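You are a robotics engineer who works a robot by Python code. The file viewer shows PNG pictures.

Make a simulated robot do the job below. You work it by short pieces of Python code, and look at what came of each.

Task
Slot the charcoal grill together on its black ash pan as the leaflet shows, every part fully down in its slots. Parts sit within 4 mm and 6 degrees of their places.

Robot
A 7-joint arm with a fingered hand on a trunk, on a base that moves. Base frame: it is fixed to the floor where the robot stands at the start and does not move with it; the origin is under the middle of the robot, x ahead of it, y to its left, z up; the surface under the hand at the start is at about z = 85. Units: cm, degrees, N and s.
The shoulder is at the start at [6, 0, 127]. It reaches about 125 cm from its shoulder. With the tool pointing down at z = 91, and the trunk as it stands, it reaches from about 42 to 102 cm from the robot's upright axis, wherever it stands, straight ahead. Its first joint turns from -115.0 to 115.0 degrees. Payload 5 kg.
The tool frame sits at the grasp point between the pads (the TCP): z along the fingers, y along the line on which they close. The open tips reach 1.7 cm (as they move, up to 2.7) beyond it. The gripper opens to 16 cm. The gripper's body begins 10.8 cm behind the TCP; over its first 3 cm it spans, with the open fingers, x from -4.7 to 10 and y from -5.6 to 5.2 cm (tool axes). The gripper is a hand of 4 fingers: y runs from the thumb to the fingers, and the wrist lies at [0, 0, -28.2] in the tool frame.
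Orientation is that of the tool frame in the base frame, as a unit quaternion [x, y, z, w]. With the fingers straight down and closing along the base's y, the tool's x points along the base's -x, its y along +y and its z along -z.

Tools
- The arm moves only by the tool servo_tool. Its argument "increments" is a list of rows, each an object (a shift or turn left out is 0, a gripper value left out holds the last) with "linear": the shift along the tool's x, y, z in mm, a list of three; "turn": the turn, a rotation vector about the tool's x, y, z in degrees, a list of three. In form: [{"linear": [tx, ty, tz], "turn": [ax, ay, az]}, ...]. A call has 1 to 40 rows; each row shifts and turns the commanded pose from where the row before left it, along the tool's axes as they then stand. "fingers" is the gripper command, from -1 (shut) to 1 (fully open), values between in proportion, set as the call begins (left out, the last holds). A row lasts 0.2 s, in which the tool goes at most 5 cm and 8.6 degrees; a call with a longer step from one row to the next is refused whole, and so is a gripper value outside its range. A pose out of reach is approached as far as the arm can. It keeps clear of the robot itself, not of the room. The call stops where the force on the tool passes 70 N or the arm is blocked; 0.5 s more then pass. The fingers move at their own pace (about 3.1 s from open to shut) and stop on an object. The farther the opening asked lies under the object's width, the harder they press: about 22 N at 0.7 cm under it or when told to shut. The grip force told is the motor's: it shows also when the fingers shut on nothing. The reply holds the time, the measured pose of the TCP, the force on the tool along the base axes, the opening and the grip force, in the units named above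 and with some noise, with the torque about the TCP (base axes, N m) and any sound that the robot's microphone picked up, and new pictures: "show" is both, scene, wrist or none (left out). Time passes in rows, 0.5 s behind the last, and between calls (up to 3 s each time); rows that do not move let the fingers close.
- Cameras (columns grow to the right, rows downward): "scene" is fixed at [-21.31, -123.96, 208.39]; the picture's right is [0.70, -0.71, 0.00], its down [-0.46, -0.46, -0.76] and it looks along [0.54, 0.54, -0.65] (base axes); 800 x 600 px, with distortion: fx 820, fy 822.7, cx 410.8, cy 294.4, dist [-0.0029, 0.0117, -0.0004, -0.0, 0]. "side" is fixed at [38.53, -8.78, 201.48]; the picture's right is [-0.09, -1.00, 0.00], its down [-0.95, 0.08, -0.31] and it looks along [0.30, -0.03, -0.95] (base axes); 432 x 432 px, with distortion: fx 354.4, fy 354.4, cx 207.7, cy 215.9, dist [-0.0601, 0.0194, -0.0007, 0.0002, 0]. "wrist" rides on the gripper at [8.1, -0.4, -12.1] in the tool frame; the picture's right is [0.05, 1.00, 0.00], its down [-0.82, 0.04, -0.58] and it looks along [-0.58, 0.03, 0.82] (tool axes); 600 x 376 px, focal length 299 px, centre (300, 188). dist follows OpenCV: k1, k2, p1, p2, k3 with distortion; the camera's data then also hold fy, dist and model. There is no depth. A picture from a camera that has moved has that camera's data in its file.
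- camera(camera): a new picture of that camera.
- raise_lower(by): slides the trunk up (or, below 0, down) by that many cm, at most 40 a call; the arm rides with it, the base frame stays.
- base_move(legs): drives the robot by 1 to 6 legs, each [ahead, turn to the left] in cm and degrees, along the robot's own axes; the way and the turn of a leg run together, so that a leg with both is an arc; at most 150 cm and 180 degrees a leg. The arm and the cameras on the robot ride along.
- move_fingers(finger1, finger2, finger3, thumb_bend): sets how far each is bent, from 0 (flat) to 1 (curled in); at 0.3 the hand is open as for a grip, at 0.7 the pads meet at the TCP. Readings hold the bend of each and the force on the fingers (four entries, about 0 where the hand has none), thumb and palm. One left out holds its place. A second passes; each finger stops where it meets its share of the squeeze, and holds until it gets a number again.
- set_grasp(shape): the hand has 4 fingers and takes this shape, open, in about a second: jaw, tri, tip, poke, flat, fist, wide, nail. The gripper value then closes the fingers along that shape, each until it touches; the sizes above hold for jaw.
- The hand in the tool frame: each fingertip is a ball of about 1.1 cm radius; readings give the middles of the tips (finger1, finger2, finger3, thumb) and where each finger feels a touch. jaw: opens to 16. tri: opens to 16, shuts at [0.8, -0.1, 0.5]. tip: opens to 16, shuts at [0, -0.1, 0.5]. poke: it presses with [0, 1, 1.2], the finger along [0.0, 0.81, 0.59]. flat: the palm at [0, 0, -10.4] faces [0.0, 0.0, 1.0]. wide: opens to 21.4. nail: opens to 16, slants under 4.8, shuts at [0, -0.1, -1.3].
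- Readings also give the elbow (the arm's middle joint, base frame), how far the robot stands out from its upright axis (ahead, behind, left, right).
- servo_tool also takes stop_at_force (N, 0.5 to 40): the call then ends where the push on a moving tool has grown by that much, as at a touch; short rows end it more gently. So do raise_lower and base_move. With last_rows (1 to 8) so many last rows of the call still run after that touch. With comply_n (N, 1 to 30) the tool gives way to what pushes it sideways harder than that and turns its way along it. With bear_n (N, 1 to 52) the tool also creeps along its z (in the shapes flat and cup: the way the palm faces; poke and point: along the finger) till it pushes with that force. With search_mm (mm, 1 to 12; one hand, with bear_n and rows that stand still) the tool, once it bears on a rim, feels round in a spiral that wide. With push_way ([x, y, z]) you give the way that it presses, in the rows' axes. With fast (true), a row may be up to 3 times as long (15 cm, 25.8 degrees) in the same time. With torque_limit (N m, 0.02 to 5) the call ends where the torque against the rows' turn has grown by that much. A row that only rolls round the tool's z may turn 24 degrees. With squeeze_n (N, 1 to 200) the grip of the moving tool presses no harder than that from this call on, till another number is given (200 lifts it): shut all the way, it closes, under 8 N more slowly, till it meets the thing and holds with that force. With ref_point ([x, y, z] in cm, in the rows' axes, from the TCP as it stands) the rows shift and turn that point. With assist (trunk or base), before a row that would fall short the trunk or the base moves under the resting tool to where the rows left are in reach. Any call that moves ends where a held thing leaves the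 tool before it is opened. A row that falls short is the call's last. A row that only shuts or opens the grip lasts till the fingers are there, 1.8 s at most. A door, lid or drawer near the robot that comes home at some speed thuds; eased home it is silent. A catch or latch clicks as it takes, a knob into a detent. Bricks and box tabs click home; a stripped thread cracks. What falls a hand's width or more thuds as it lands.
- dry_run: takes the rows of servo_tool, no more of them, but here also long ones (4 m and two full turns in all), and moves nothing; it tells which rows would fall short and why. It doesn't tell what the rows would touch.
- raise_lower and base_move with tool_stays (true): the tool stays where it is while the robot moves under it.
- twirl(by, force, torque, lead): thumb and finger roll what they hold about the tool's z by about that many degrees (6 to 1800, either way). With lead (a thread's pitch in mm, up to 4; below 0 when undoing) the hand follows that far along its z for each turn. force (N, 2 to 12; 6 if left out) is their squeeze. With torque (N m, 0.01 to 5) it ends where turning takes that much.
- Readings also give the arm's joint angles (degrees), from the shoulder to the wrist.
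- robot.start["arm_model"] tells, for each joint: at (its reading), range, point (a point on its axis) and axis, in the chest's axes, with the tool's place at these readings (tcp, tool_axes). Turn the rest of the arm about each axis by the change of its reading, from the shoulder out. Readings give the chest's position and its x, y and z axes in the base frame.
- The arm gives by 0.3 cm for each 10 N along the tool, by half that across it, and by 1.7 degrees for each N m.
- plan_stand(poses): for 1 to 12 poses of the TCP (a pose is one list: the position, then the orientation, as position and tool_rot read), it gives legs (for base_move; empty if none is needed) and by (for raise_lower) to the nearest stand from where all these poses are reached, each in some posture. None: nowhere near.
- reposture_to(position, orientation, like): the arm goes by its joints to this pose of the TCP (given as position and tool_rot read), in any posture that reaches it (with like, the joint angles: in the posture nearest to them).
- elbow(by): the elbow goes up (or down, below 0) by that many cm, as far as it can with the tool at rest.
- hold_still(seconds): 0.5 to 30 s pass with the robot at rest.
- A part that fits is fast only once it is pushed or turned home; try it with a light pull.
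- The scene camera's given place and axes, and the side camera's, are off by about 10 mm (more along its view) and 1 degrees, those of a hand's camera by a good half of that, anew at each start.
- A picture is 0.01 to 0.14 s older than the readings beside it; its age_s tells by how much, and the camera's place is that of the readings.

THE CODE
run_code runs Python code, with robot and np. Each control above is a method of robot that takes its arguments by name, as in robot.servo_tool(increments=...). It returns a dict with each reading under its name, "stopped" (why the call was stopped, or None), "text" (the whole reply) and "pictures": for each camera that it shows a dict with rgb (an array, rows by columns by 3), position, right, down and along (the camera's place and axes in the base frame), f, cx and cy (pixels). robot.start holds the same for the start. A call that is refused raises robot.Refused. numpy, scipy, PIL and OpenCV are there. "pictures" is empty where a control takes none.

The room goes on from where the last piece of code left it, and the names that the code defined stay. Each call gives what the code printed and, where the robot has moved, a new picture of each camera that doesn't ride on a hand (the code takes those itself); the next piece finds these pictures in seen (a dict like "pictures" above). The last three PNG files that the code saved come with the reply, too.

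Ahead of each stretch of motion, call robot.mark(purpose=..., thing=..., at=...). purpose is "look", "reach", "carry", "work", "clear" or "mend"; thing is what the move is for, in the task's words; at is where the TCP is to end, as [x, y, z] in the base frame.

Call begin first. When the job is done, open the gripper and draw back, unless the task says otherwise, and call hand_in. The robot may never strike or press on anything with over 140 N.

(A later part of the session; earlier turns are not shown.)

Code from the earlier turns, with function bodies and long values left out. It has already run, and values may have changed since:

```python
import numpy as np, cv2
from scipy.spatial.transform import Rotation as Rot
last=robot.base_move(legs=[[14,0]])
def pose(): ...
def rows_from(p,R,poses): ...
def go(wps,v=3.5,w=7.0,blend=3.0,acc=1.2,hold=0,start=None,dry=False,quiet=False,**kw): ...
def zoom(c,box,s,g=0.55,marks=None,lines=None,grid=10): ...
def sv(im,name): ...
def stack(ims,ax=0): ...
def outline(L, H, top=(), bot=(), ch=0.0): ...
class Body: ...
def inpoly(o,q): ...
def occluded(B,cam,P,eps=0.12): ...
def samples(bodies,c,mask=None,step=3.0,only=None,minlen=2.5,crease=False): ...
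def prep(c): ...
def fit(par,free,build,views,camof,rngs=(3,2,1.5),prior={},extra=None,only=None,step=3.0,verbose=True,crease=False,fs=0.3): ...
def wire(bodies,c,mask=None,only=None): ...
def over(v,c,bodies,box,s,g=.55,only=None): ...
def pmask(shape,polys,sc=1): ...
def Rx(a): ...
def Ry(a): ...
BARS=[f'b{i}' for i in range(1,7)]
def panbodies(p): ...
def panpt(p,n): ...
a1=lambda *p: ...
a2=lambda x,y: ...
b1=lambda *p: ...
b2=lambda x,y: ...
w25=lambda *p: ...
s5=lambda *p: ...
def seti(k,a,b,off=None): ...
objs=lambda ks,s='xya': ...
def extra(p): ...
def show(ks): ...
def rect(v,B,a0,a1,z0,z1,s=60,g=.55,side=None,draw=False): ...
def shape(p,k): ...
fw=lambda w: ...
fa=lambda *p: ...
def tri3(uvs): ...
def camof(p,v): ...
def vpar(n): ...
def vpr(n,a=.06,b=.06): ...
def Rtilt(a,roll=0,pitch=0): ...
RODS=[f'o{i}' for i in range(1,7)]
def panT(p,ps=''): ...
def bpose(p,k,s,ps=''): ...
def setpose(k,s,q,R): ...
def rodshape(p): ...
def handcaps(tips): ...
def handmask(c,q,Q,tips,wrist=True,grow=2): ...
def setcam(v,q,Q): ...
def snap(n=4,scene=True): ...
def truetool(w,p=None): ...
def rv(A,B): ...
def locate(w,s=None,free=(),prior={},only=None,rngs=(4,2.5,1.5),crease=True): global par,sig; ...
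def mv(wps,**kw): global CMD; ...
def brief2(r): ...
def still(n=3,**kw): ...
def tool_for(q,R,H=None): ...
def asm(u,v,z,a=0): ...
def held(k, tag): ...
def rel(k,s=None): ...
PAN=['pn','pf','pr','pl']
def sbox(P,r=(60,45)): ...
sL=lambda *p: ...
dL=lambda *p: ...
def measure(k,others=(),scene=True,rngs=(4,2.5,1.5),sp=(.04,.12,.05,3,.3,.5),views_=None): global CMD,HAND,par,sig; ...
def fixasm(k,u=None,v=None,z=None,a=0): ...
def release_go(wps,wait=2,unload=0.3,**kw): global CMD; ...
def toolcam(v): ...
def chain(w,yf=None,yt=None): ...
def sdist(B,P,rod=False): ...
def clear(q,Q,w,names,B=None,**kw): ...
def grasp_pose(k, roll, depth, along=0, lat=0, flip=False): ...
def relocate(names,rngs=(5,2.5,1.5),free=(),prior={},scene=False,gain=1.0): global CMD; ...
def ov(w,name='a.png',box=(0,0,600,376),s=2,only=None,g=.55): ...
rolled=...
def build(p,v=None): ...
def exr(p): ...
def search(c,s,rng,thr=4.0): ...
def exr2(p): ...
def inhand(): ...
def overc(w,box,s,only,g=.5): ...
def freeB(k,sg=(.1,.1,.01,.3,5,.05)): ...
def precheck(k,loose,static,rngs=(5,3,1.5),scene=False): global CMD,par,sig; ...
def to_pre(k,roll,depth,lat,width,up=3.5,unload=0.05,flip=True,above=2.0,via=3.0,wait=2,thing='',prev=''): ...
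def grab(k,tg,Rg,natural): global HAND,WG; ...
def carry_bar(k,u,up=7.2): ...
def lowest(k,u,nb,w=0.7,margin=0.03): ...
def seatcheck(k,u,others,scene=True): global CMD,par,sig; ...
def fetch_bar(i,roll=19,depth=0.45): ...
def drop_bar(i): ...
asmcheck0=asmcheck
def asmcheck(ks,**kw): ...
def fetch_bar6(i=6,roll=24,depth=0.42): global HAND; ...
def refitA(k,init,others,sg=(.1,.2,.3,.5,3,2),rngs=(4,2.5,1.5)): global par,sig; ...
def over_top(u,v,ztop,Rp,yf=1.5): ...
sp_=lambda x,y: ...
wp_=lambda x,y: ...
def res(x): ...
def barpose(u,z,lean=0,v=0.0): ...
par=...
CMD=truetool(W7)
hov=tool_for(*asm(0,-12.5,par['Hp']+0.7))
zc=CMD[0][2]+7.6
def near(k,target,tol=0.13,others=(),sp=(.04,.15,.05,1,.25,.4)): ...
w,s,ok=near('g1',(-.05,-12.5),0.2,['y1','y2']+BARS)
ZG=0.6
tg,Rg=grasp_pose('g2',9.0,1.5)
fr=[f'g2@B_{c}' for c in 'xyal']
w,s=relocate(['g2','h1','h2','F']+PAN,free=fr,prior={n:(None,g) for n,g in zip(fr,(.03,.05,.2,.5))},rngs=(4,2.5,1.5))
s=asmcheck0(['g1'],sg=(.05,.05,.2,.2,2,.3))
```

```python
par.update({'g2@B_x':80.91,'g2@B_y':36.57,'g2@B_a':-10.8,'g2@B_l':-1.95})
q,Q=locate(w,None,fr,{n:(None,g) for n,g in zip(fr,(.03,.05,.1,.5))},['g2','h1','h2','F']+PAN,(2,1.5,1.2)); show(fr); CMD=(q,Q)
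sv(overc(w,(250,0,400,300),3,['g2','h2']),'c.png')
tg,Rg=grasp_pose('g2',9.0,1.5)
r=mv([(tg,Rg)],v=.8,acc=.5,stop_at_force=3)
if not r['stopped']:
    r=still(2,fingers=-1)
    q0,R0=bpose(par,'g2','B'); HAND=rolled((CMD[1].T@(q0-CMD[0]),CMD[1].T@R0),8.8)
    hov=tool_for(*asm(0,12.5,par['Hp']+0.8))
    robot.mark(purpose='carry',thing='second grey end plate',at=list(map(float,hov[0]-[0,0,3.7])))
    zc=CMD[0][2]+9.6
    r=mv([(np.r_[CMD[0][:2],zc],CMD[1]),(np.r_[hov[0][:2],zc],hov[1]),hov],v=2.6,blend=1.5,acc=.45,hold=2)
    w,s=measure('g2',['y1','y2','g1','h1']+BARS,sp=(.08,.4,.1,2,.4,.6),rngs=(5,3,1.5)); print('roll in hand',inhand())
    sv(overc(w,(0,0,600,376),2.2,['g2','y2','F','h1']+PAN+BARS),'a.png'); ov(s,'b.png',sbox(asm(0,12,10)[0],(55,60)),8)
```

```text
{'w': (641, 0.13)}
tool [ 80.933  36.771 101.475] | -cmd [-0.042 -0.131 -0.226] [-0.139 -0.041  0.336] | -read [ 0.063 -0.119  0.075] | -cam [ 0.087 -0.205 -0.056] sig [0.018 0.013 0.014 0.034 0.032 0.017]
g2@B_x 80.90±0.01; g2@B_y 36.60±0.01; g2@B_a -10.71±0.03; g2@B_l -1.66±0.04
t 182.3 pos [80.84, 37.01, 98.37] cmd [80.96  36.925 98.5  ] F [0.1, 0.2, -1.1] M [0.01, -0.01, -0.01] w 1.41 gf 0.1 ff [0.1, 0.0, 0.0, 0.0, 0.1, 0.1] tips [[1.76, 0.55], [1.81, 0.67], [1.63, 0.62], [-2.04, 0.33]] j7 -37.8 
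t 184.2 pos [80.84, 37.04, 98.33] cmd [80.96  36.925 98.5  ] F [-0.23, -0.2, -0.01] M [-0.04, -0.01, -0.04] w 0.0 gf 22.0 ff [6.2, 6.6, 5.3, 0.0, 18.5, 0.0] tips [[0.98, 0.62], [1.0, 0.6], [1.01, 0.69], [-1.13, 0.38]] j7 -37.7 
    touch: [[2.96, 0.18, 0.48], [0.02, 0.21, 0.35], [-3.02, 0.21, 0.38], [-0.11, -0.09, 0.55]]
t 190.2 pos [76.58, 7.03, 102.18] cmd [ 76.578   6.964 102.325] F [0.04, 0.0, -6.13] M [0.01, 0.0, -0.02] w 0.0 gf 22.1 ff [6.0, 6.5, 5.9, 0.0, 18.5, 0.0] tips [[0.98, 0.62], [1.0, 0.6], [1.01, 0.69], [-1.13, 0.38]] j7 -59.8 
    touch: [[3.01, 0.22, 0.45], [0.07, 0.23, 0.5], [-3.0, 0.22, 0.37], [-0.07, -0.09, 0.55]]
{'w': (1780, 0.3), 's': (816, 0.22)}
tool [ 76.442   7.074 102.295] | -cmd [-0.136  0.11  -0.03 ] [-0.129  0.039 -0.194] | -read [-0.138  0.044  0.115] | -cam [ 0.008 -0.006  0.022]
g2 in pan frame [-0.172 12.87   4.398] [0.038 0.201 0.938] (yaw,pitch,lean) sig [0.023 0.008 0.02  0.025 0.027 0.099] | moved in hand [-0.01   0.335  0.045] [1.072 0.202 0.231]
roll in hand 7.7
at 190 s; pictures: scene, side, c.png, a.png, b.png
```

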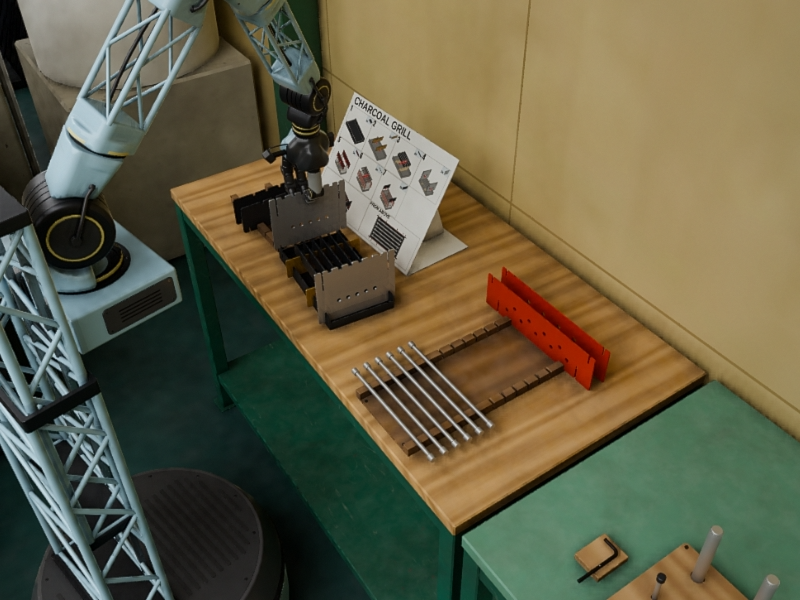

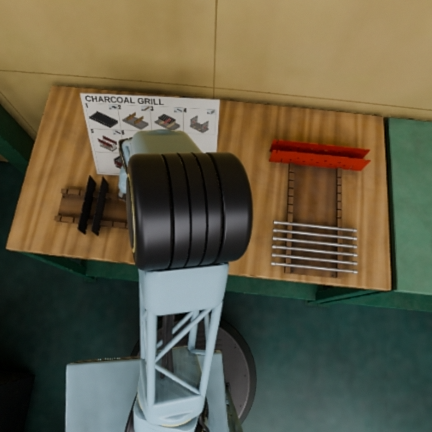

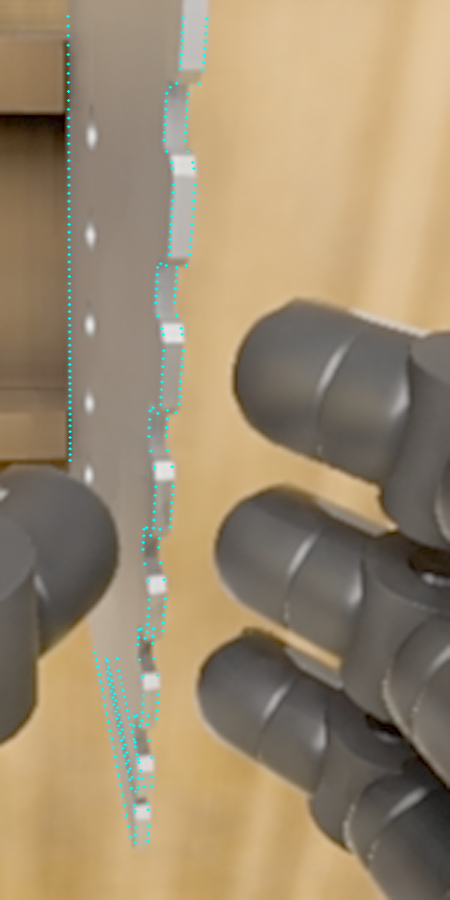

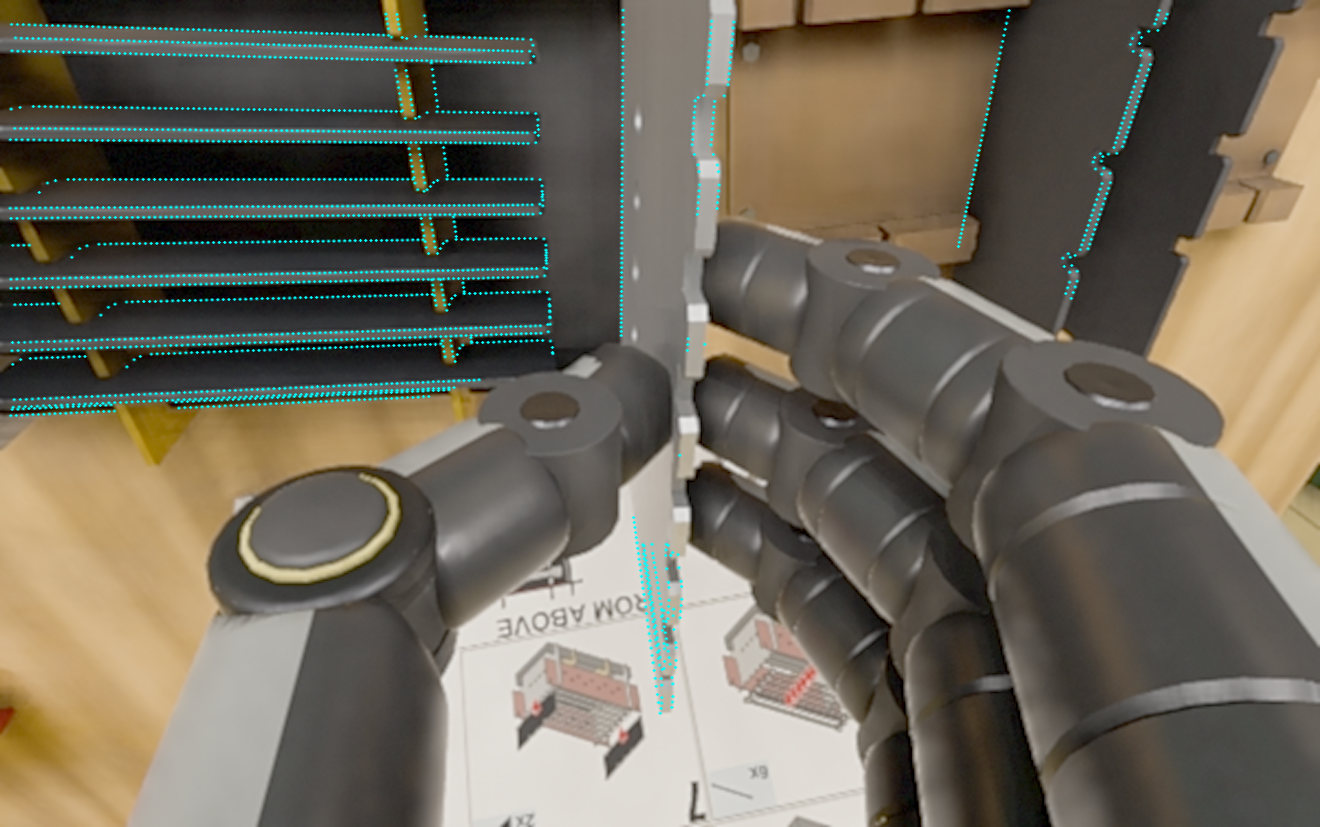

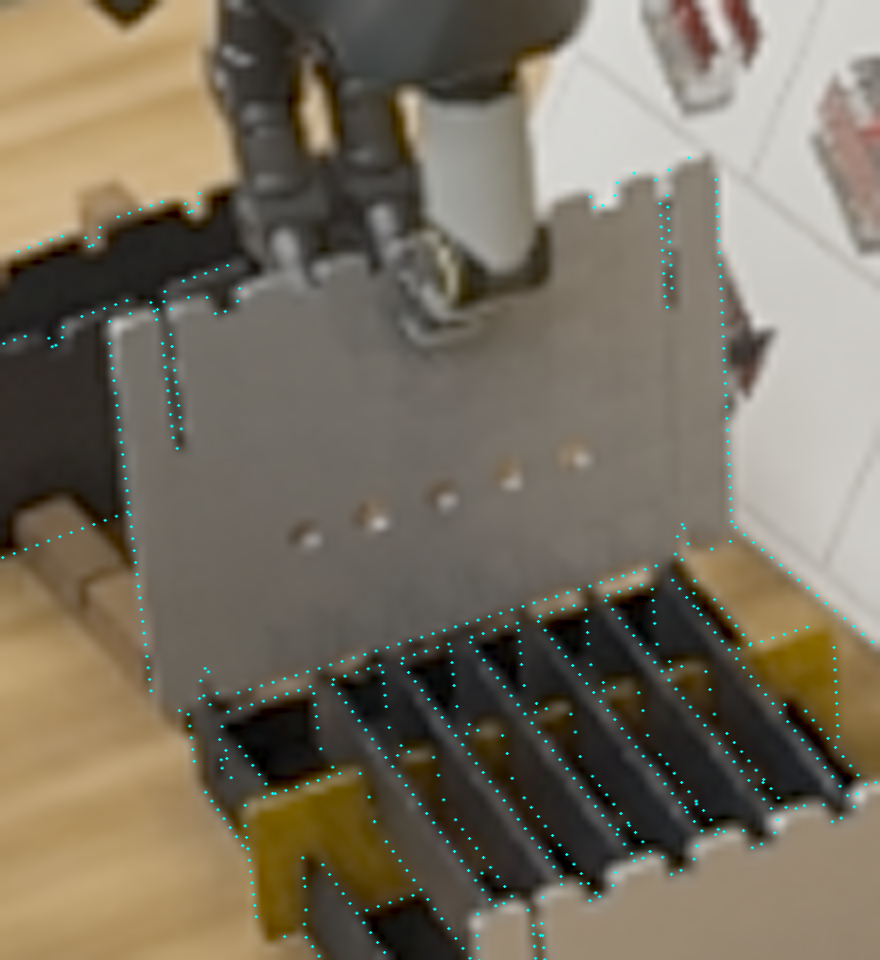

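```python
r=mv([tool_for(*asm(-0.05,12.5,par['Hp']+0.15))],v=.3,w=1,acc=.3)
w,s,ok=near('g2',(-.05,12.5),0.2,['y1','y2','g1','h1']+BARS)
if ok:
    r=mv([tool_for(*asm(-0.05,12.5,par['Hp']-0.5)),tool_for(*asm(-0.05,12.5,0.0))],v=0.4,w=1,blend=0.2,acc=.3,stop_at_force=12)
    w,s=measure('g2',['y1','y2','g1','h1']+BARS,sp=(.1,.2,.1,1.5,.4,.6),rngs=(4,2.5,1.5))
    ov(s,'b.png',sbox(asm(0,12,8)[0],(55,60)),7)
for roll in(9,11,13):
    for d in(.7,.9,1.1):
        tg,Rg=grasp_pose('r1',roll,d,lat=-.1,flip=True); print(roll,d,clear(tg,Rg,.9,['r1','r2']))
```

```text
t 191.1 pos [76.4, 6.89, 101.63] cmd [ 76.47    6.899 101.628] F [1.1, -0.5, -5.4] M [0.03, 0.02, 0.0] w 0.0 gf 22.1 ff [5.9, 6.5, 5.9, 0.0, 18.3, 0.0] tips [[0.98, 0.62], [1.0, 0.6], [1.01, 0.69], [-1.13, 0.38]] j7 -58.9 
    touch: [[3.01, 0.27, 0.5], [0.11, 0.19, 0.52], [-3.06, 0.16, 0.57], [-0.04, -0.07, 0.45]]
{'w': (1763, 0.26), 's': (770, 0.2)}
tool [ 76.449   6.91  101.724] | -cmd [-0.021  0.01   0.096] [0.259 0.034 0.036] | -read [0.049 0.02  0.094] | -cam [-0.03  -0.185  0.132]
g2 in pan frame [-0.129 12.53   3.79 ] [0.069 0.228 0.079] (yaw,pitch,lean) sig [0.018 0.007 0.017 0.022 0.027 0.083] | moved in hand [-0.032 -0.028 -0.034] [-0.16   0.122  0.032]
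t 193.9 pos [76.44, 6.82, 98.36] cmd [76.463  6.88  98.377] F [-1.3, 0.9, -4.3] M [0.0, 0.06, 0.08] w 0.0 gf 21.8 ff [6.1, 6.3, 6.6, 0.1, 19.2, 0.0] tips [[0.98, 0.62], [1.0, 0.6], [1.01, 0.69], [-0.95, 0.46]] j7 -57.5 STOP stopped in row 10: the force on the tool changed by as much as was asked; the commanded pose now lies on the row's line, as far along as the tool got
    touch: [[2.94, 0.2, 0.5], [-0.04, 0.17, 0.43], [-3.03, 0.2, 0.5], [0.04, -0.1, 0.54]]
{'w': (1596, 0.29), 's': (764, 0.21)}
tool [76.477  6.835 98.458] | -cmd [ 0.014 -0.045  0.081] [-0.094  0.129 -0.058] | -read [0.037 0.015 0.098] | -cam [-0.009 -0.104  0.064]
g2 in pan frame [-0.051 12.476  0.555] [-0.053  0.095  0.096] (yaw,pitch,lean) sig [0.022 0.007 0.024 0.024 0.026 0.098] | moved in hand [-0.024  0.066  0.031] [ 0.267  0.109 -0.135]
9 0.7 {'r1': (0.2, 'f3@0.0'), 'r2': (0.29, 'f3@0.8')}
9 0.9 {'r1': (0.2, 'f3@0.0'), 'r2': (0.16, 'f3@0.8')}
9 1.1 {'r1': (0.2, 'f3@0.0'), 'r2': (0.03, 'f3@0.9')}
11 0.7 {'r1': (0.19, 'f3@0.0'), 'r2': (0.37, 'f3@0.8')}
11 0.9 {'r1': (0.19, 'f3@0.0'), 'r2': (0.24, 'f3@0.8')}
11 1.1 {'r1': (0.19, 'f3@0.0'), 'r2': (0.12, 'f3@0.9')}
13 0.7 {'r1': (0.18, 'f1@0.0'), 'r2': (0.44, 'f3@0.7')}
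13 0.9 {'r1': (0.18, 'f1@0.0'), 'r2': (0.33, 'f3@0.8')}
13 1.1 {'r1': (0.18, 'f1@0.0'), 'r2': (0.21, 'f3@0.9')}
at 194 s; pictures: scene, side, b.png
```

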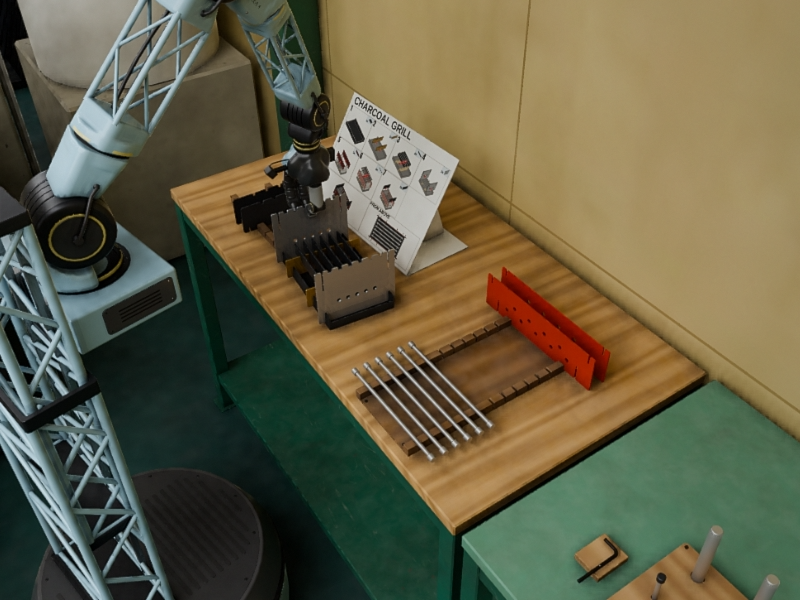

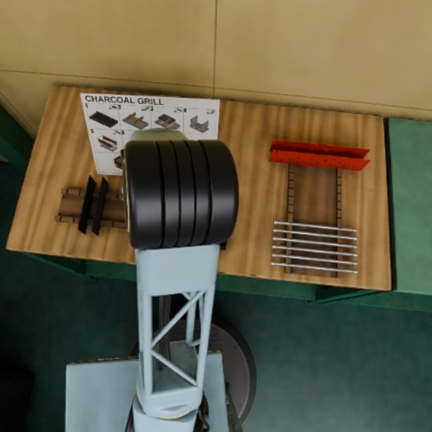

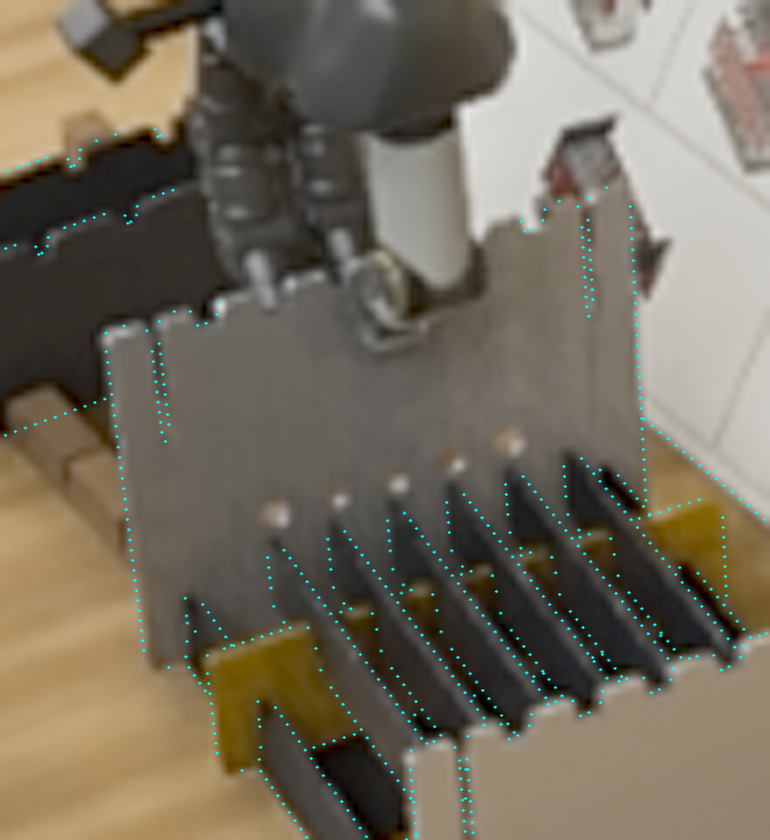

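```python
fixasm('g2',0,12.5,ZG)
tg,Rg=grasp_pose('r1',11,1.0,lat=-.1,flip=True)
robot.mark(purpose='clear',thing='second grey end plate',at=list(map(float,CMD[0]+[0,0,5])))
wps=[(CMD[0]+[0,0,5.6],CMD[1]),(np.array([80.5,-24,104.]),Rot.from_matrix(np.array([CMD[1],Rg])).mean([.4,.6]).as_matrix()),(tg+[0,0,6.0],Rg),(tg+[0,0,3.0],Rg)]
print(release_go(wps,dry=True,unload=-0.03,wait=4,v=4.5,w=8,blend=2,acc=.8)['text'])
r=release_go(wps,fingers=fw(1.0),unload=-0.03,wait=4,v=4.5,w=8,blend=2,acc=.8)
robot.mark(purpose='reach',thing='first red side plate',at=list(map(float,tg)))
w=precheck('r1',['r1','r2'],RODS,rngs=(4,2.5,1.5),scene=True)
sv(overc(w,(0,0,600,376),2.2,['r1','r2']+RODS),'a.png')
s=asmcheck0(['g1','g2'],sg=(.05,.05,.2,.2,2,.3)); ov(s,'b.png',sbox(asm(0,0,8)[0],(70,70)),6)
```

```text
every row is in reach
fingertips at the last pose, as now bent (base frame): [[90.3, -49.2, 96.1], [89.7, -52.2, 96.1], [89.2, -55.1, 96.1], [87.8, -51.8, 95.9]]
t 200.3 pos [88.66, -51.96, 96.52] cmd [ 88.705 -51.961  96.656] F [0.5, 0.4, 0.0] M [0.0, -0.03, 0.0] w 0.98 gf 0.1 ff [0.0, 0.0, 0.0, 0.1, 0.1, 0.0] tips [[1.69, 0.71], [1.55, 0.73], [1.49, 0.55], [-1.72, 0.46]] j7 -32.3 
{'w': (583, 0.22), 's': (844, 0.22)}
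tool-cmd [-0.092  0.141 -0.078] [0.091 0.035 0.049] -read [-0.047  0.14   0.058]
r1 shift [ 0.05  -0.045 -0.013] turn [ 0.186 -0.137 -0.078]; r2 shift [-0.055 -0.108  0.013] turn [-1.339  0.169  0.627]; 
g1 u v z [ -0.028 -12.493   0.651] yaw lean pitch [-0.2  0.1 -0.3] sz 0.04
g2 u v z [ 0.008 12.495  0.546] yaw lean pitch [-0.1 -0.3 -0. ] sz 0.08
at 200 s; pictures: scene, side, a.png, b.png
```

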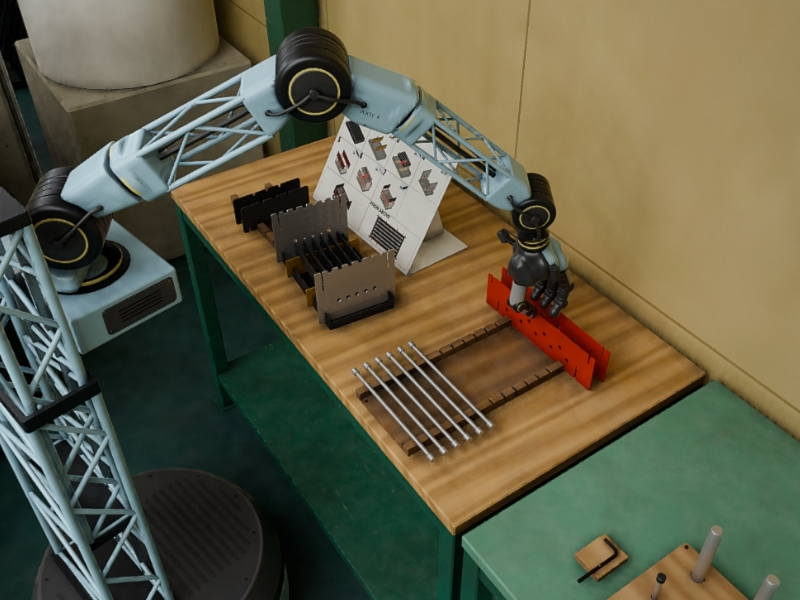

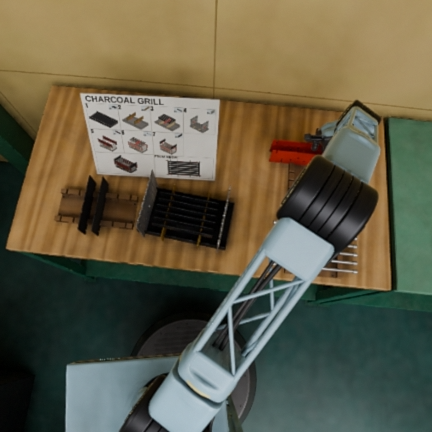

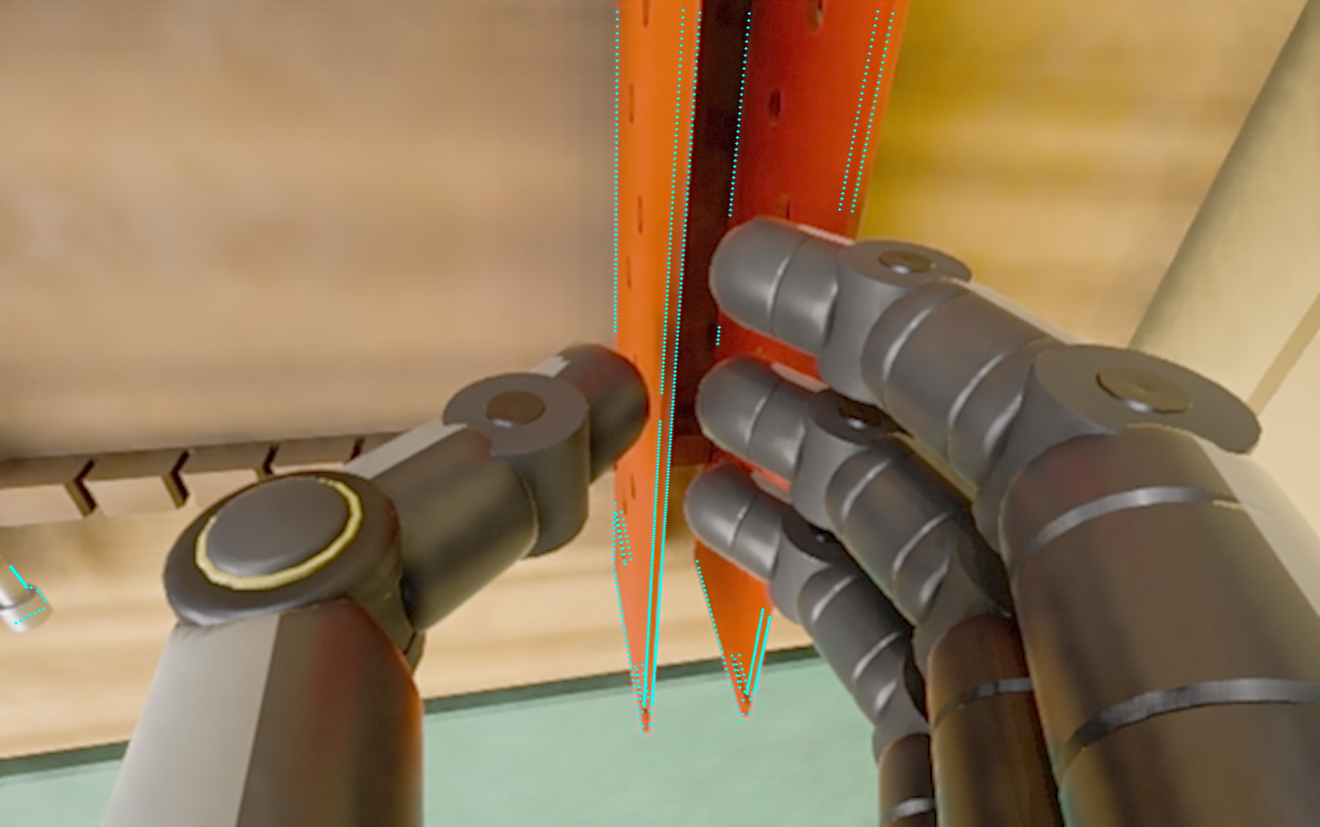

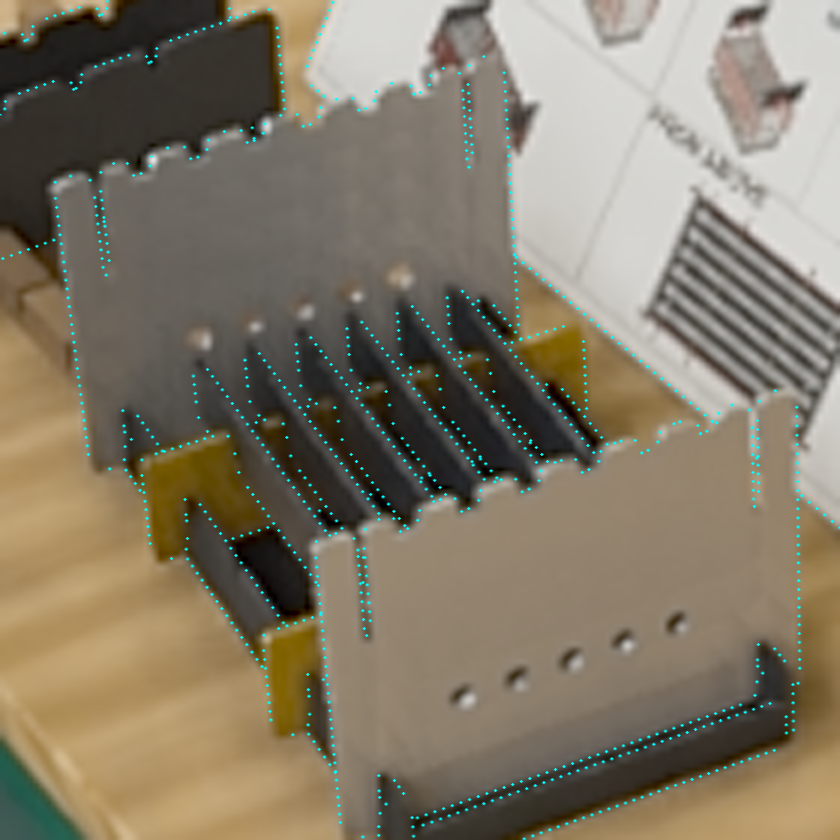

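```python
import inspect
tg,Rg=grasp_pose('r1',11,1.0,lat=-.1,flip=True)
print(tg,Rg, CMD[0]-tg, rv(CMD[1],Rg))
print({k:round(v,3) for k,v in par.items() if '@' not in k and not k.startswith('w')} )
print(bpose(par,'r1','B'), bpose(par,'r2','B'), bpose(par,'r2',''))
print(clear(tg,Rg,1.0,['r1','r2']))
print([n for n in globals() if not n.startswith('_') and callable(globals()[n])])
r=robot.camera(camera='scene'); 
from PIL import Image
Image.fromarray(r['pictures']['scene']['rgb']).save('/tmp/sc.png')
r=robot.camera(camera='side'); Image.fromarray(r['pictures']['side']['rgb']).resize((864,864)).save('/tmp/sd.png')
r=robot.camera(camera='wrist'); Image.fromarray(r['pictures']['wrist']['rgb']).resize((1200,752)).save('/tmp/wr.png')
print(r['text'])
```

```text
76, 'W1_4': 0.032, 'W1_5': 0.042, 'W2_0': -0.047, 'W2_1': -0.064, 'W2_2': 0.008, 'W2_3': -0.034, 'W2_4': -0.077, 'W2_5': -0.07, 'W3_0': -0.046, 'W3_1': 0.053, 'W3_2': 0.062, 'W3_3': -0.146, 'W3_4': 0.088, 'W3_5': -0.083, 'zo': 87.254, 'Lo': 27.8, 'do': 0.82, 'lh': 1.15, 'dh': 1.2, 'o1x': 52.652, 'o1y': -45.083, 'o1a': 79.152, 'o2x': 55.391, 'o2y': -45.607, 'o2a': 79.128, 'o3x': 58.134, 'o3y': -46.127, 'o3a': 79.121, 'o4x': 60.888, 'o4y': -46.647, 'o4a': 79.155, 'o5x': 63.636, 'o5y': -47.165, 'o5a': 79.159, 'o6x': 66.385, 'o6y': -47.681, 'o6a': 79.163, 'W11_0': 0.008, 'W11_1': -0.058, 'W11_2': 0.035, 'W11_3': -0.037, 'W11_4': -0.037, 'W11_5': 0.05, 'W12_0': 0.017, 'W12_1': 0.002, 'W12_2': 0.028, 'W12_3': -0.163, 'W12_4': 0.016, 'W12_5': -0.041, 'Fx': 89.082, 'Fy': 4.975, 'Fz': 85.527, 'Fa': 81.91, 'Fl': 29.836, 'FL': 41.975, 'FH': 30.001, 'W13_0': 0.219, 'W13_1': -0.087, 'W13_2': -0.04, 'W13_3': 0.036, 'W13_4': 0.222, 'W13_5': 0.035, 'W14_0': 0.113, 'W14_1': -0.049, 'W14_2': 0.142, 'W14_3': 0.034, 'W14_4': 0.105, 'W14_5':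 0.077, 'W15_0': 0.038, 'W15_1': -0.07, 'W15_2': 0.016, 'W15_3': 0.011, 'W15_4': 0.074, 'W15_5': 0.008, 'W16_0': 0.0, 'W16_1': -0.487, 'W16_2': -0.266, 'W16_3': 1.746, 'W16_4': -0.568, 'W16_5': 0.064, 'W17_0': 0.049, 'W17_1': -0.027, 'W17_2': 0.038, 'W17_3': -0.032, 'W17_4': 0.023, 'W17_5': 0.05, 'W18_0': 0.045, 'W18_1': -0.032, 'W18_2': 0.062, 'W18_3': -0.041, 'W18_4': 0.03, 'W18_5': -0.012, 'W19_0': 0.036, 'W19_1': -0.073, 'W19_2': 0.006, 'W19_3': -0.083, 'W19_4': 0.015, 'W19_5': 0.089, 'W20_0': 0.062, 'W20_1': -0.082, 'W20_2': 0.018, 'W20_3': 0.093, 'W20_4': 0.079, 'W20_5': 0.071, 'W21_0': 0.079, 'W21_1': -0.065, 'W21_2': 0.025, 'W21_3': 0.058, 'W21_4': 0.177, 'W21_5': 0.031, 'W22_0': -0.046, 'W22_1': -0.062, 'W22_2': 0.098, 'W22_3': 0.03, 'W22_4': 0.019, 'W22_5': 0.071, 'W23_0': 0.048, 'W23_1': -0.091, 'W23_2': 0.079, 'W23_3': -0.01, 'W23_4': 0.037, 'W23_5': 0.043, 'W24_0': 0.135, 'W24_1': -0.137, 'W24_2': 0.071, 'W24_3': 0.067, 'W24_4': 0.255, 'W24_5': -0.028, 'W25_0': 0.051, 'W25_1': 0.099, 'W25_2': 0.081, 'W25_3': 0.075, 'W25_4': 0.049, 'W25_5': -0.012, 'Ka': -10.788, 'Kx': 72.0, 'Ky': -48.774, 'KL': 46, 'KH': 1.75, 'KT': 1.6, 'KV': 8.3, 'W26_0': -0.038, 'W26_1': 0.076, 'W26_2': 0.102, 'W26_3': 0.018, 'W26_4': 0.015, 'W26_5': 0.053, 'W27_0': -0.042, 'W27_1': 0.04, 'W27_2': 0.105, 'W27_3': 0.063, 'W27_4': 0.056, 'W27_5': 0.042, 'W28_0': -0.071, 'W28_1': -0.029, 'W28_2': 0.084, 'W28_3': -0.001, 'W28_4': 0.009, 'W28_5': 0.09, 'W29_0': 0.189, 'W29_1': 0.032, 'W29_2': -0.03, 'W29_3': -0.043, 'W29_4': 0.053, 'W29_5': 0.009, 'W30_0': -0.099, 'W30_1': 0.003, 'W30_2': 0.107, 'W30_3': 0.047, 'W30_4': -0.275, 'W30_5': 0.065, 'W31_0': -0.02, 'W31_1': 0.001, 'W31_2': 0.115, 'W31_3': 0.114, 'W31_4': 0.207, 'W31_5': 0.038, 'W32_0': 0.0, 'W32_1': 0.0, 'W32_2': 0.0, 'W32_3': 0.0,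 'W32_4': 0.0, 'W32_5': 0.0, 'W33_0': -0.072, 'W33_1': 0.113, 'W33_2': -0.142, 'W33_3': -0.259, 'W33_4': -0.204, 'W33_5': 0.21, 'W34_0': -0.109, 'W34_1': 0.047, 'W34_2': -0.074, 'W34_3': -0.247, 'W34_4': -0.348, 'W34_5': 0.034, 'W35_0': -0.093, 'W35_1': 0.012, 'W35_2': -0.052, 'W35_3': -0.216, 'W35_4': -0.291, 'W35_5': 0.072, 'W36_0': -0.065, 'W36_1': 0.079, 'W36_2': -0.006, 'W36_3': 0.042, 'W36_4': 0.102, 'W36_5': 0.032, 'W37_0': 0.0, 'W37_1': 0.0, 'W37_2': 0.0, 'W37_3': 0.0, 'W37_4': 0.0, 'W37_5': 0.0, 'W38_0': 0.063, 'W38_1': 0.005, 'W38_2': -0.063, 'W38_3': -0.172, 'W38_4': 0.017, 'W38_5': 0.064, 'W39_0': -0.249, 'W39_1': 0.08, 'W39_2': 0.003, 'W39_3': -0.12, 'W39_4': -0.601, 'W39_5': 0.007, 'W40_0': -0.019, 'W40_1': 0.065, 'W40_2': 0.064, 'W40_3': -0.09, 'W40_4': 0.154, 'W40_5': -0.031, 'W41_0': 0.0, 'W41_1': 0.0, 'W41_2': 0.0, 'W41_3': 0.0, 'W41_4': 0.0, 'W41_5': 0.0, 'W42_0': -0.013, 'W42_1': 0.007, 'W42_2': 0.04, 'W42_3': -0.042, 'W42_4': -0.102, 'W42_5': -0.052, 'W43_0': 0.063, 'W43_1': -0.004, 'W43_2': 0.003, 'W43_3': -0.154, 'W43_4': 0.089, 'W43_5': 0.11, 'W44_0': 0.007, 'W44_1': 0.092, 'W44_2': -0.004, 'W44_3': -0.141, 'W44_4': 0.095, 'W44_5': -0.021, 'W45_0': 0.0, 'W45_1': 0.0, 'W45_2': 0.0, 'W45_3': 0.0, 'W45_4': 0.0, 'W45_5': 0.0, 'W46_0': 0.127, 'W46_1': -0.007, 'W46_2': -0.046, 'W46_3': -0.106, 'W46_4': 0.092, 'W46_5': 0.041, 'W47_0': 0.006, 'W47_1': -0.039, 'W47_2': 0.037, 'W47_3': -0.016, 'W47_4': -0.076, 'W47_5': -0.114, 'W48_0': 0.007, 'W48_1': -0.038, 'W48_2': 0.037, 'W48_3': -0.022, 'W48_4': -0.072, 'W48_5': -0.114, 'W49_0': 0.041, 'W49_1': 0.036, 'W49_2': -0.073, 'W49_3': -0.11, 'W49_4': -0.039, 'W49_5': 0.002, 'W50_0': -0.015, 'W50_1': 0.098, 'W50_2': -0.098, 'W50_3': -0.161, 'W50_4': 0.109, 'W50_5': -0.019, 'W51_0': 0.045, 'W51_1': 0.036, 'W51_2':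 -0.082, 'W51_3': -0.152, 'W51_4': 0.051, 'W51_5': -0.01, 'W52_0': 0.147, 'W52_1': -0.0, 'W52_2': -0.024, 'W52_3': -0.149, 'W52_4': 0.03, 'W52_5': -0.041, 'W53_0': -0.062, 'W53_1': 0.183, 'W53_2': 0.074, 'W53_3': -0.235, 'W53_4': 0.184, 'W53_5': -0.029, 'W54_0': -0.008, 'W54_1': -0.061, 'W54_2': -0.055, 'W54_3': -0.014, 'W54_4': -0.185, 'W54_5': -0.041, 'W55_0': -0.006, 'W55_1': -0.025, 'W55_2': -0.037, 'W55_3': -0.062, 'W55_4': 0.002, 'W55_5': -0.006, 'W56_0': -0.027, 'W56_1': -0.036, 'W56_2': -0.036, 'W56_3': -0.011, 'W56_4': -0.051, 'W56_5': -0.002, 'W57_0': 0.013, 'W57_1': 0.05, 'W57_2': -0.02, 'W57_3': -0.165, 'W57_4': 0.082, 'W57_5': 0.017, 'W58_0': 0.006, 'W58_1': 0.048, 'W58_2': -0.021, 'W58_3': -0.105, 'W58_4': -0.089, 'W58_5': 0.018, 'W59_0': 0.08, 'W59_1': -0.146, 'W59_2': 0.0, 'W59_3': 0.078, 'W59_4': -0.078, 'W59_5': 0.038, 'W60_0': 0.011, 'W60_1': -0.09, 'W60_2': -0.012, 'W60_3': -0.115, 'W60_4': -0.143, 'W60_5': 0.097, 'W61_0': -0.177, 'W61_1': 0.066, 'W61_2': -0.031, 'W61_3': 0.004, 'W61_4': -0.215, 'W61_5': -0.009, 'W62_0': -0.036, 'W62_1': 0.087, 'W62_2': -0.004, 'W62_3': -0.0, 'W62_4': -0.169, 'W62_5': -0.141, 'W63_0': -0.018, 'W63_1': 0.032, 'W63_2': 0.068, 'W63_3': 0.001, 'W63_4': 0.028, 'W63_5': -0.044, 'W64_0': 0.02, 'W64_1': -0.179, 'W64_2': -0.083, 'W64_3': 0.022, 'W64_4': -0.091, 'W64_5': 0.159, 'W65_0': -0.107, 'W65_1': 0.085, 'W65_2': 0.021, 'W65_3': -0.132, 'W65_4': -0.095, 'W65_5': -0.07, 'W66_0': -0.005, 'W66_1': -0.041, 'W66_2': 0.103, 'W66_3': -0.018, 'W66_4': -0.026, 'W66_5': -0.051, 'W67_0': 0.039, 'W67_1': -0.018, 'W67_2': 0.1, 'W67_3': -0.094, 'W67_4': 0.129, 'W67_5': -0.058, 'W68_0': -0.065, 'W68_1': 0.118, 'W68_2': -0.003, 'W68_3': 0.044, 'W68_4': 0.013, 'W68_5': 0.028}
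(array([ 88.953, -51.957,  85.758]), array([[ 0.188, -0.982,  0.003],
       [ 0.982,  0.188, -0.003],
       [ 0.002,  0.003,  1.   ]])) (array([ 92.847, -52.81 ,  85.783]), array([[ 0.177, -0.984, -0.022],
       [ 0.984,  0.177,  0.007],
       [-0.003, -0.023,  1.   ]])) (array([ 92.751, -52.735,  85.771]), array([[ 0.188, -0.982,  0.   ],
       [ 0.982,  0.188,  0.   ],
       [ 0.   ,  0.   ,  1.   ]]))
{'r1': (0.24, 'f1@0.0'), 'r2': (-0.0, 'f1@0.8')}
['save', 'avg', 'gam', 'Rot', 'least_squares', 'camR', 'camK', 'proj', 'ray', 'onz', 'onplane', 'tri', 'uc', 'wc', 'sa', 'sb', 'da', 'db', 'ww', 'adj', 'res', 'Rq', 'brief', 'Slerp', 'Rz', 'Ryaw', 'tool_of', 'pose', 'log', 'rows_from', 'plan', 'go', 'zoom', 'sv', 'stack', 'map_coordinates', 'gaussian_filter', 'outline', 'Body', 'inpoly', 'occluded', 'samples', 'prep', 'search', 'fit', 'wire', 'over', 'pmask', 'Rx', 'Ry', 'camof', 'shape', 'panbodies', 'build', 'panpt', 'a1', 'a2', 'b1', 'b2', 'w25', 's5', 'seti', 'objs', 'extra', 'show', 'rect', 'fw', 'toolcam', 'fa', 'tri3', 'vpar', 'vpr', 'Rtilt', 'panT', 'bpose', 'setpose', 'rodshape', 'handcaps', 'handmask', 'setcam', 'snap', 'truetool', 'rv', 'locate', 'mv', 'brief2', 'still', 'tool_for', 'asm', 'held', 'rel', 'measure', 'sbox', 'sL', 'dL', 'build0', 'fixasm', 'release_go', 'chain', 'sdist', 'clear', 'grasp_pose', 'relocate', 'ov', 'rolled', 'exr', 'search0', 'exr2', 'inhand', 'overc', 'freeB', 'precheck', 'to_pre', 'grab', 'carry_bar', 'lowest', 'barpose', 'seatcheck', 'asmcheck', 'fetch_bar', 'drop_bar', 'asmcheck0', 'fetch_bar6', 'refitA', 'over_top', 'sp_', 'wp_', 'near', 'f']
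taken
at 200 s; pictures: sc.png, sd.png, wr.png
```

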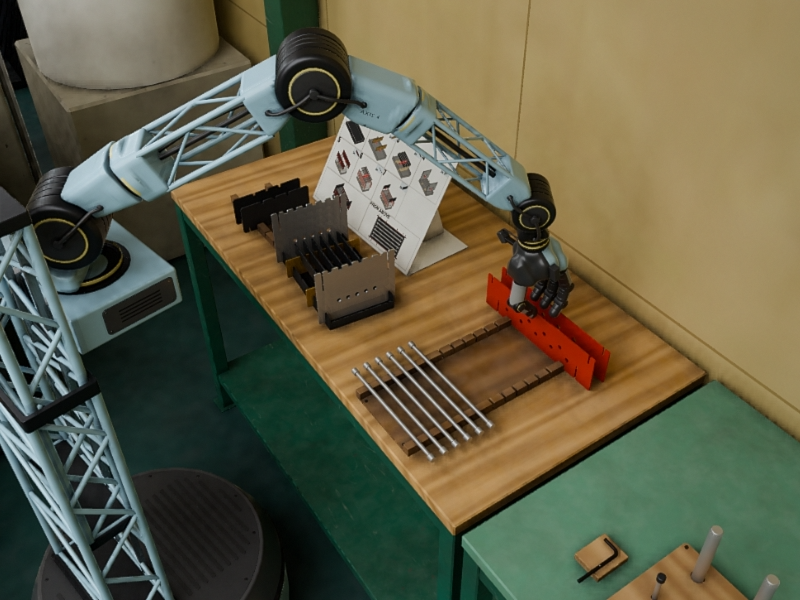

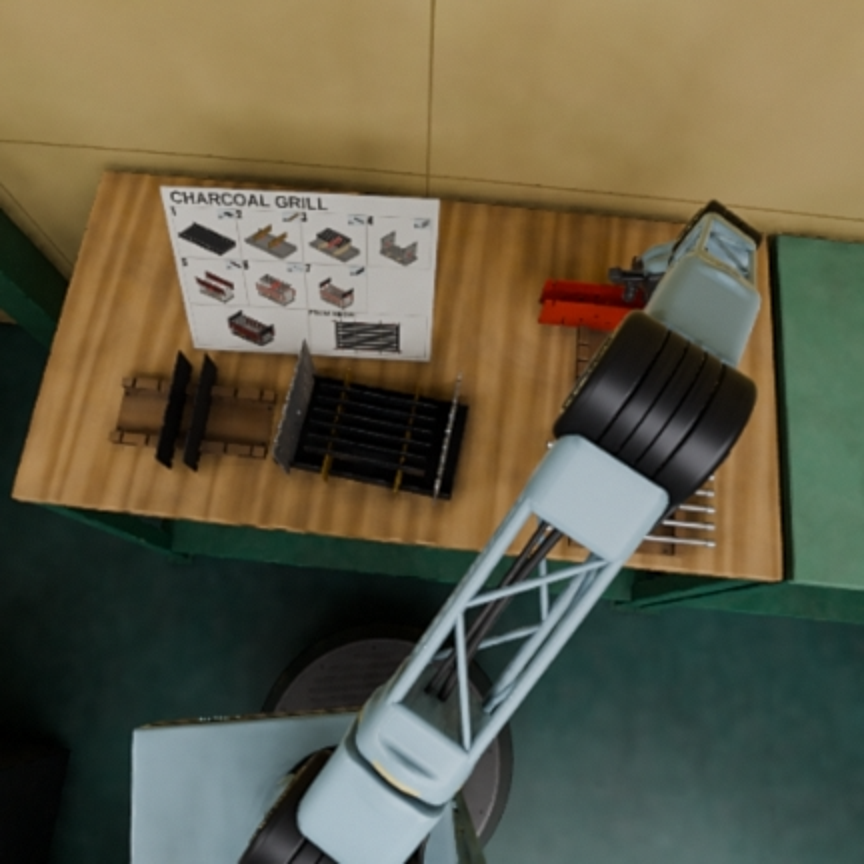

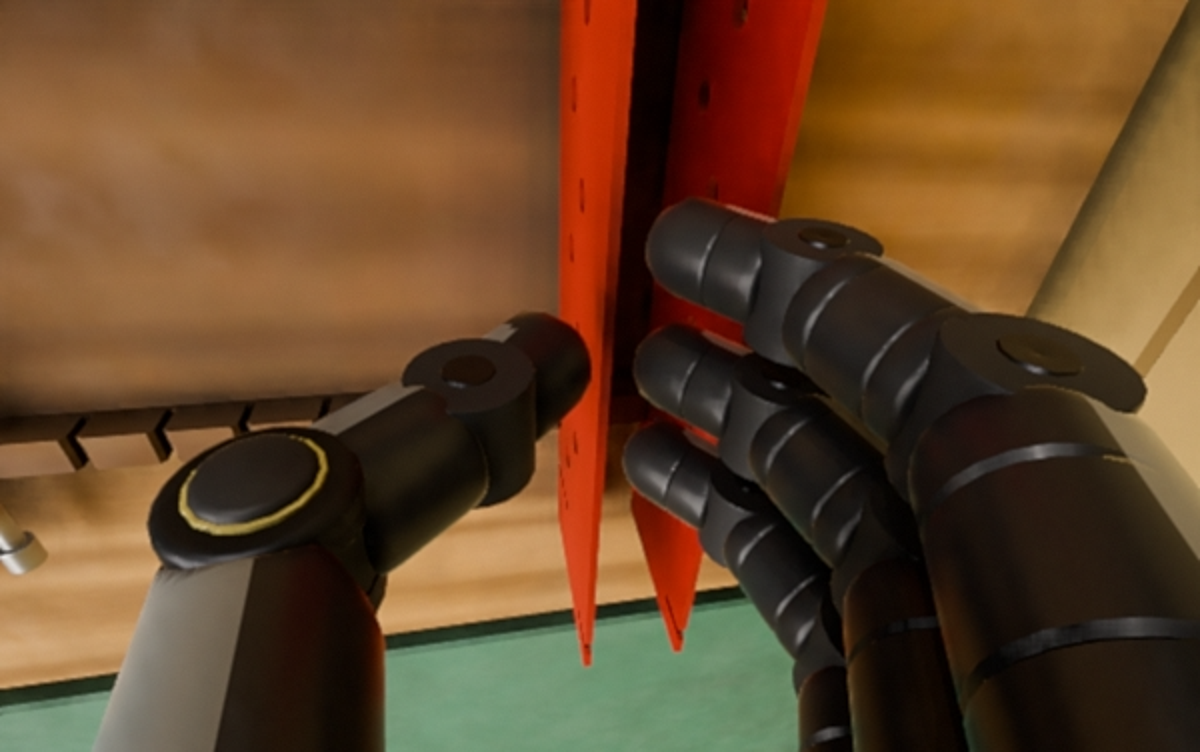

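```python
setpose('r2','B',*bpose(par,'r2',''))
tg,Rg=grasp_pose('r1',11,1.0,lat=-.1,flip=True)
print(tg, CMD[0]-tg, rv(CMD[1],Rg))
print(clear(tg,Rg,1.0,['r1','r2']))
print({k:round(v,2) for k,v in par.items() if '@' not in k and not k.startswith('W') and k[0] not in 'obyK'})
import inspect
print(last['text'] if isinstance(last,dict) else last)
```

```text
[ 88.783 -51.943  93.643] [-0.17   0.123  2.935] [-0.043  0.06   0.127]
{'r1': (0.24, 'f1@0.0'), 'r2': (0.08, 'f3@0.8')}
{'zt': 85.05, 'px': 73.01, 'py': -4.98, 'pa': -16.62, 'Lp': 29.94, 'Up': 7.81, 'Hp': 3.58, 'He': 2.1, 's1': 5.99, 's2': 12.47, 'dp': 1.96, 't': 0.3, 'sw': 0.37, 'sm': 0.76, 'se': 0.45, 'Ly': 18.88, 'Hy': 4.98, 'ny': 2.2, 'dyt': 1.4, 'dyb': 0.99, 'Lh': 18.87, 'Hh': 7.49, 'Lg': 18.91, 'Hg': 14.0, 'Lr': 33.23, 'Hr': 8.53, 'Lb': 19.79, 'Hb': 2.89, 'zl': 85.61, 'zr': 85.77, 'h1x': 78.41, 'h1y': 23.38, 'h1a': -10.72, 'h2x': 79.24, 'h2y': 27.78, 'h2a': -10.73, 'g1x': 80.07, 'g1y': 32.28, 'g1a': -10.95, 'g2x': 80.87, 'g2y': 36.64, 'g2a': -10.83, 'r1x': 88.9, 'r1y': -52.0, 'r1a': 79.26, 'r2x': 92.75, 'r2y': -52.74, 'r2a': 79.18, 'h1l': 0.0, 'h2l': 0.0, 'g1l': 0.0, 'g2l': 0.0, 'r1l': 0.0, 'r2l': 0.0, 'S0': -0.65, 'S1': 0.12, 'S2': 1.38, 'S3': 0.36, 'S4': 0.18, 'S5': -0.12, 'D0': -0.0, 'D1': 1.37, 'D2': 0.31, 'D3': -0.41, 'D4': 0.28, 'D5': -0.27, 'dbb': 0.5, 'ng': 2.37, 'dgt': 4.97, 'dgb': 1.25, 'drb': 3.54, 'drt': 2.0, 's3': 15.08, 'dhb': 2.0, 'gw': 0.8, 'gd': 0.81, 'gm': 1.2, 'zo': 87.25, 'Lo': 27.8, 'do': 0.82, 'lh': 1.15, 'dh': 1.2, 'Fx': 89.08, 'Fy': 4.97, 'Fz': 85.53, 'Fa': 81.91, 'Fl': 29.84, 'FL': 41.97, 'FH': 30.0}
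time_s: 200.3
position: [88.66, -51.96, 96.52]
tool_rot: [0.766, 0.635, 0.062, 0.073]
force: [0.5, 0.4, 0.0]
moment: [0.0, -0.03, 0.0]
gripper_width: 0.98
gripper_force: 0.1
shape: jaw
bend: [0.67, 0.67, 0.68, 0.67]
finger forces: [0.0, 0.0, 0.0, 0.1, 0.1, 0.0]
fingertips: [[3.0, 1.69, 0.71], [0.03, 1.55, 0.73], [-2.96, 1.49, 0.55], [0.03, -1.72, 0.46]]
joint angles: [40.2, 56.0, 2.3, 75.3, 5.4, 39.2, -32.3]
elbow: [53.65, -28.24, 151.29]
joints allow a turn about the tool's z of: [240.0, -180.0]
trunk travel left (down, up): [-62.5, 36.5]
robot x, y, heading: [13.92, 0.15, -0.2]
stands out: [81.1, 31.0, 35.0, 57.9]
chest position: [14.15, 0.02, 126.95]
chest axes: [[1.0, 0.0, -0.0002], [0.0, 1.0, 0.0001], [0.0002, -0.0001, 1.0]]
at 200 s; pictures: none, as the robot has not moved
```

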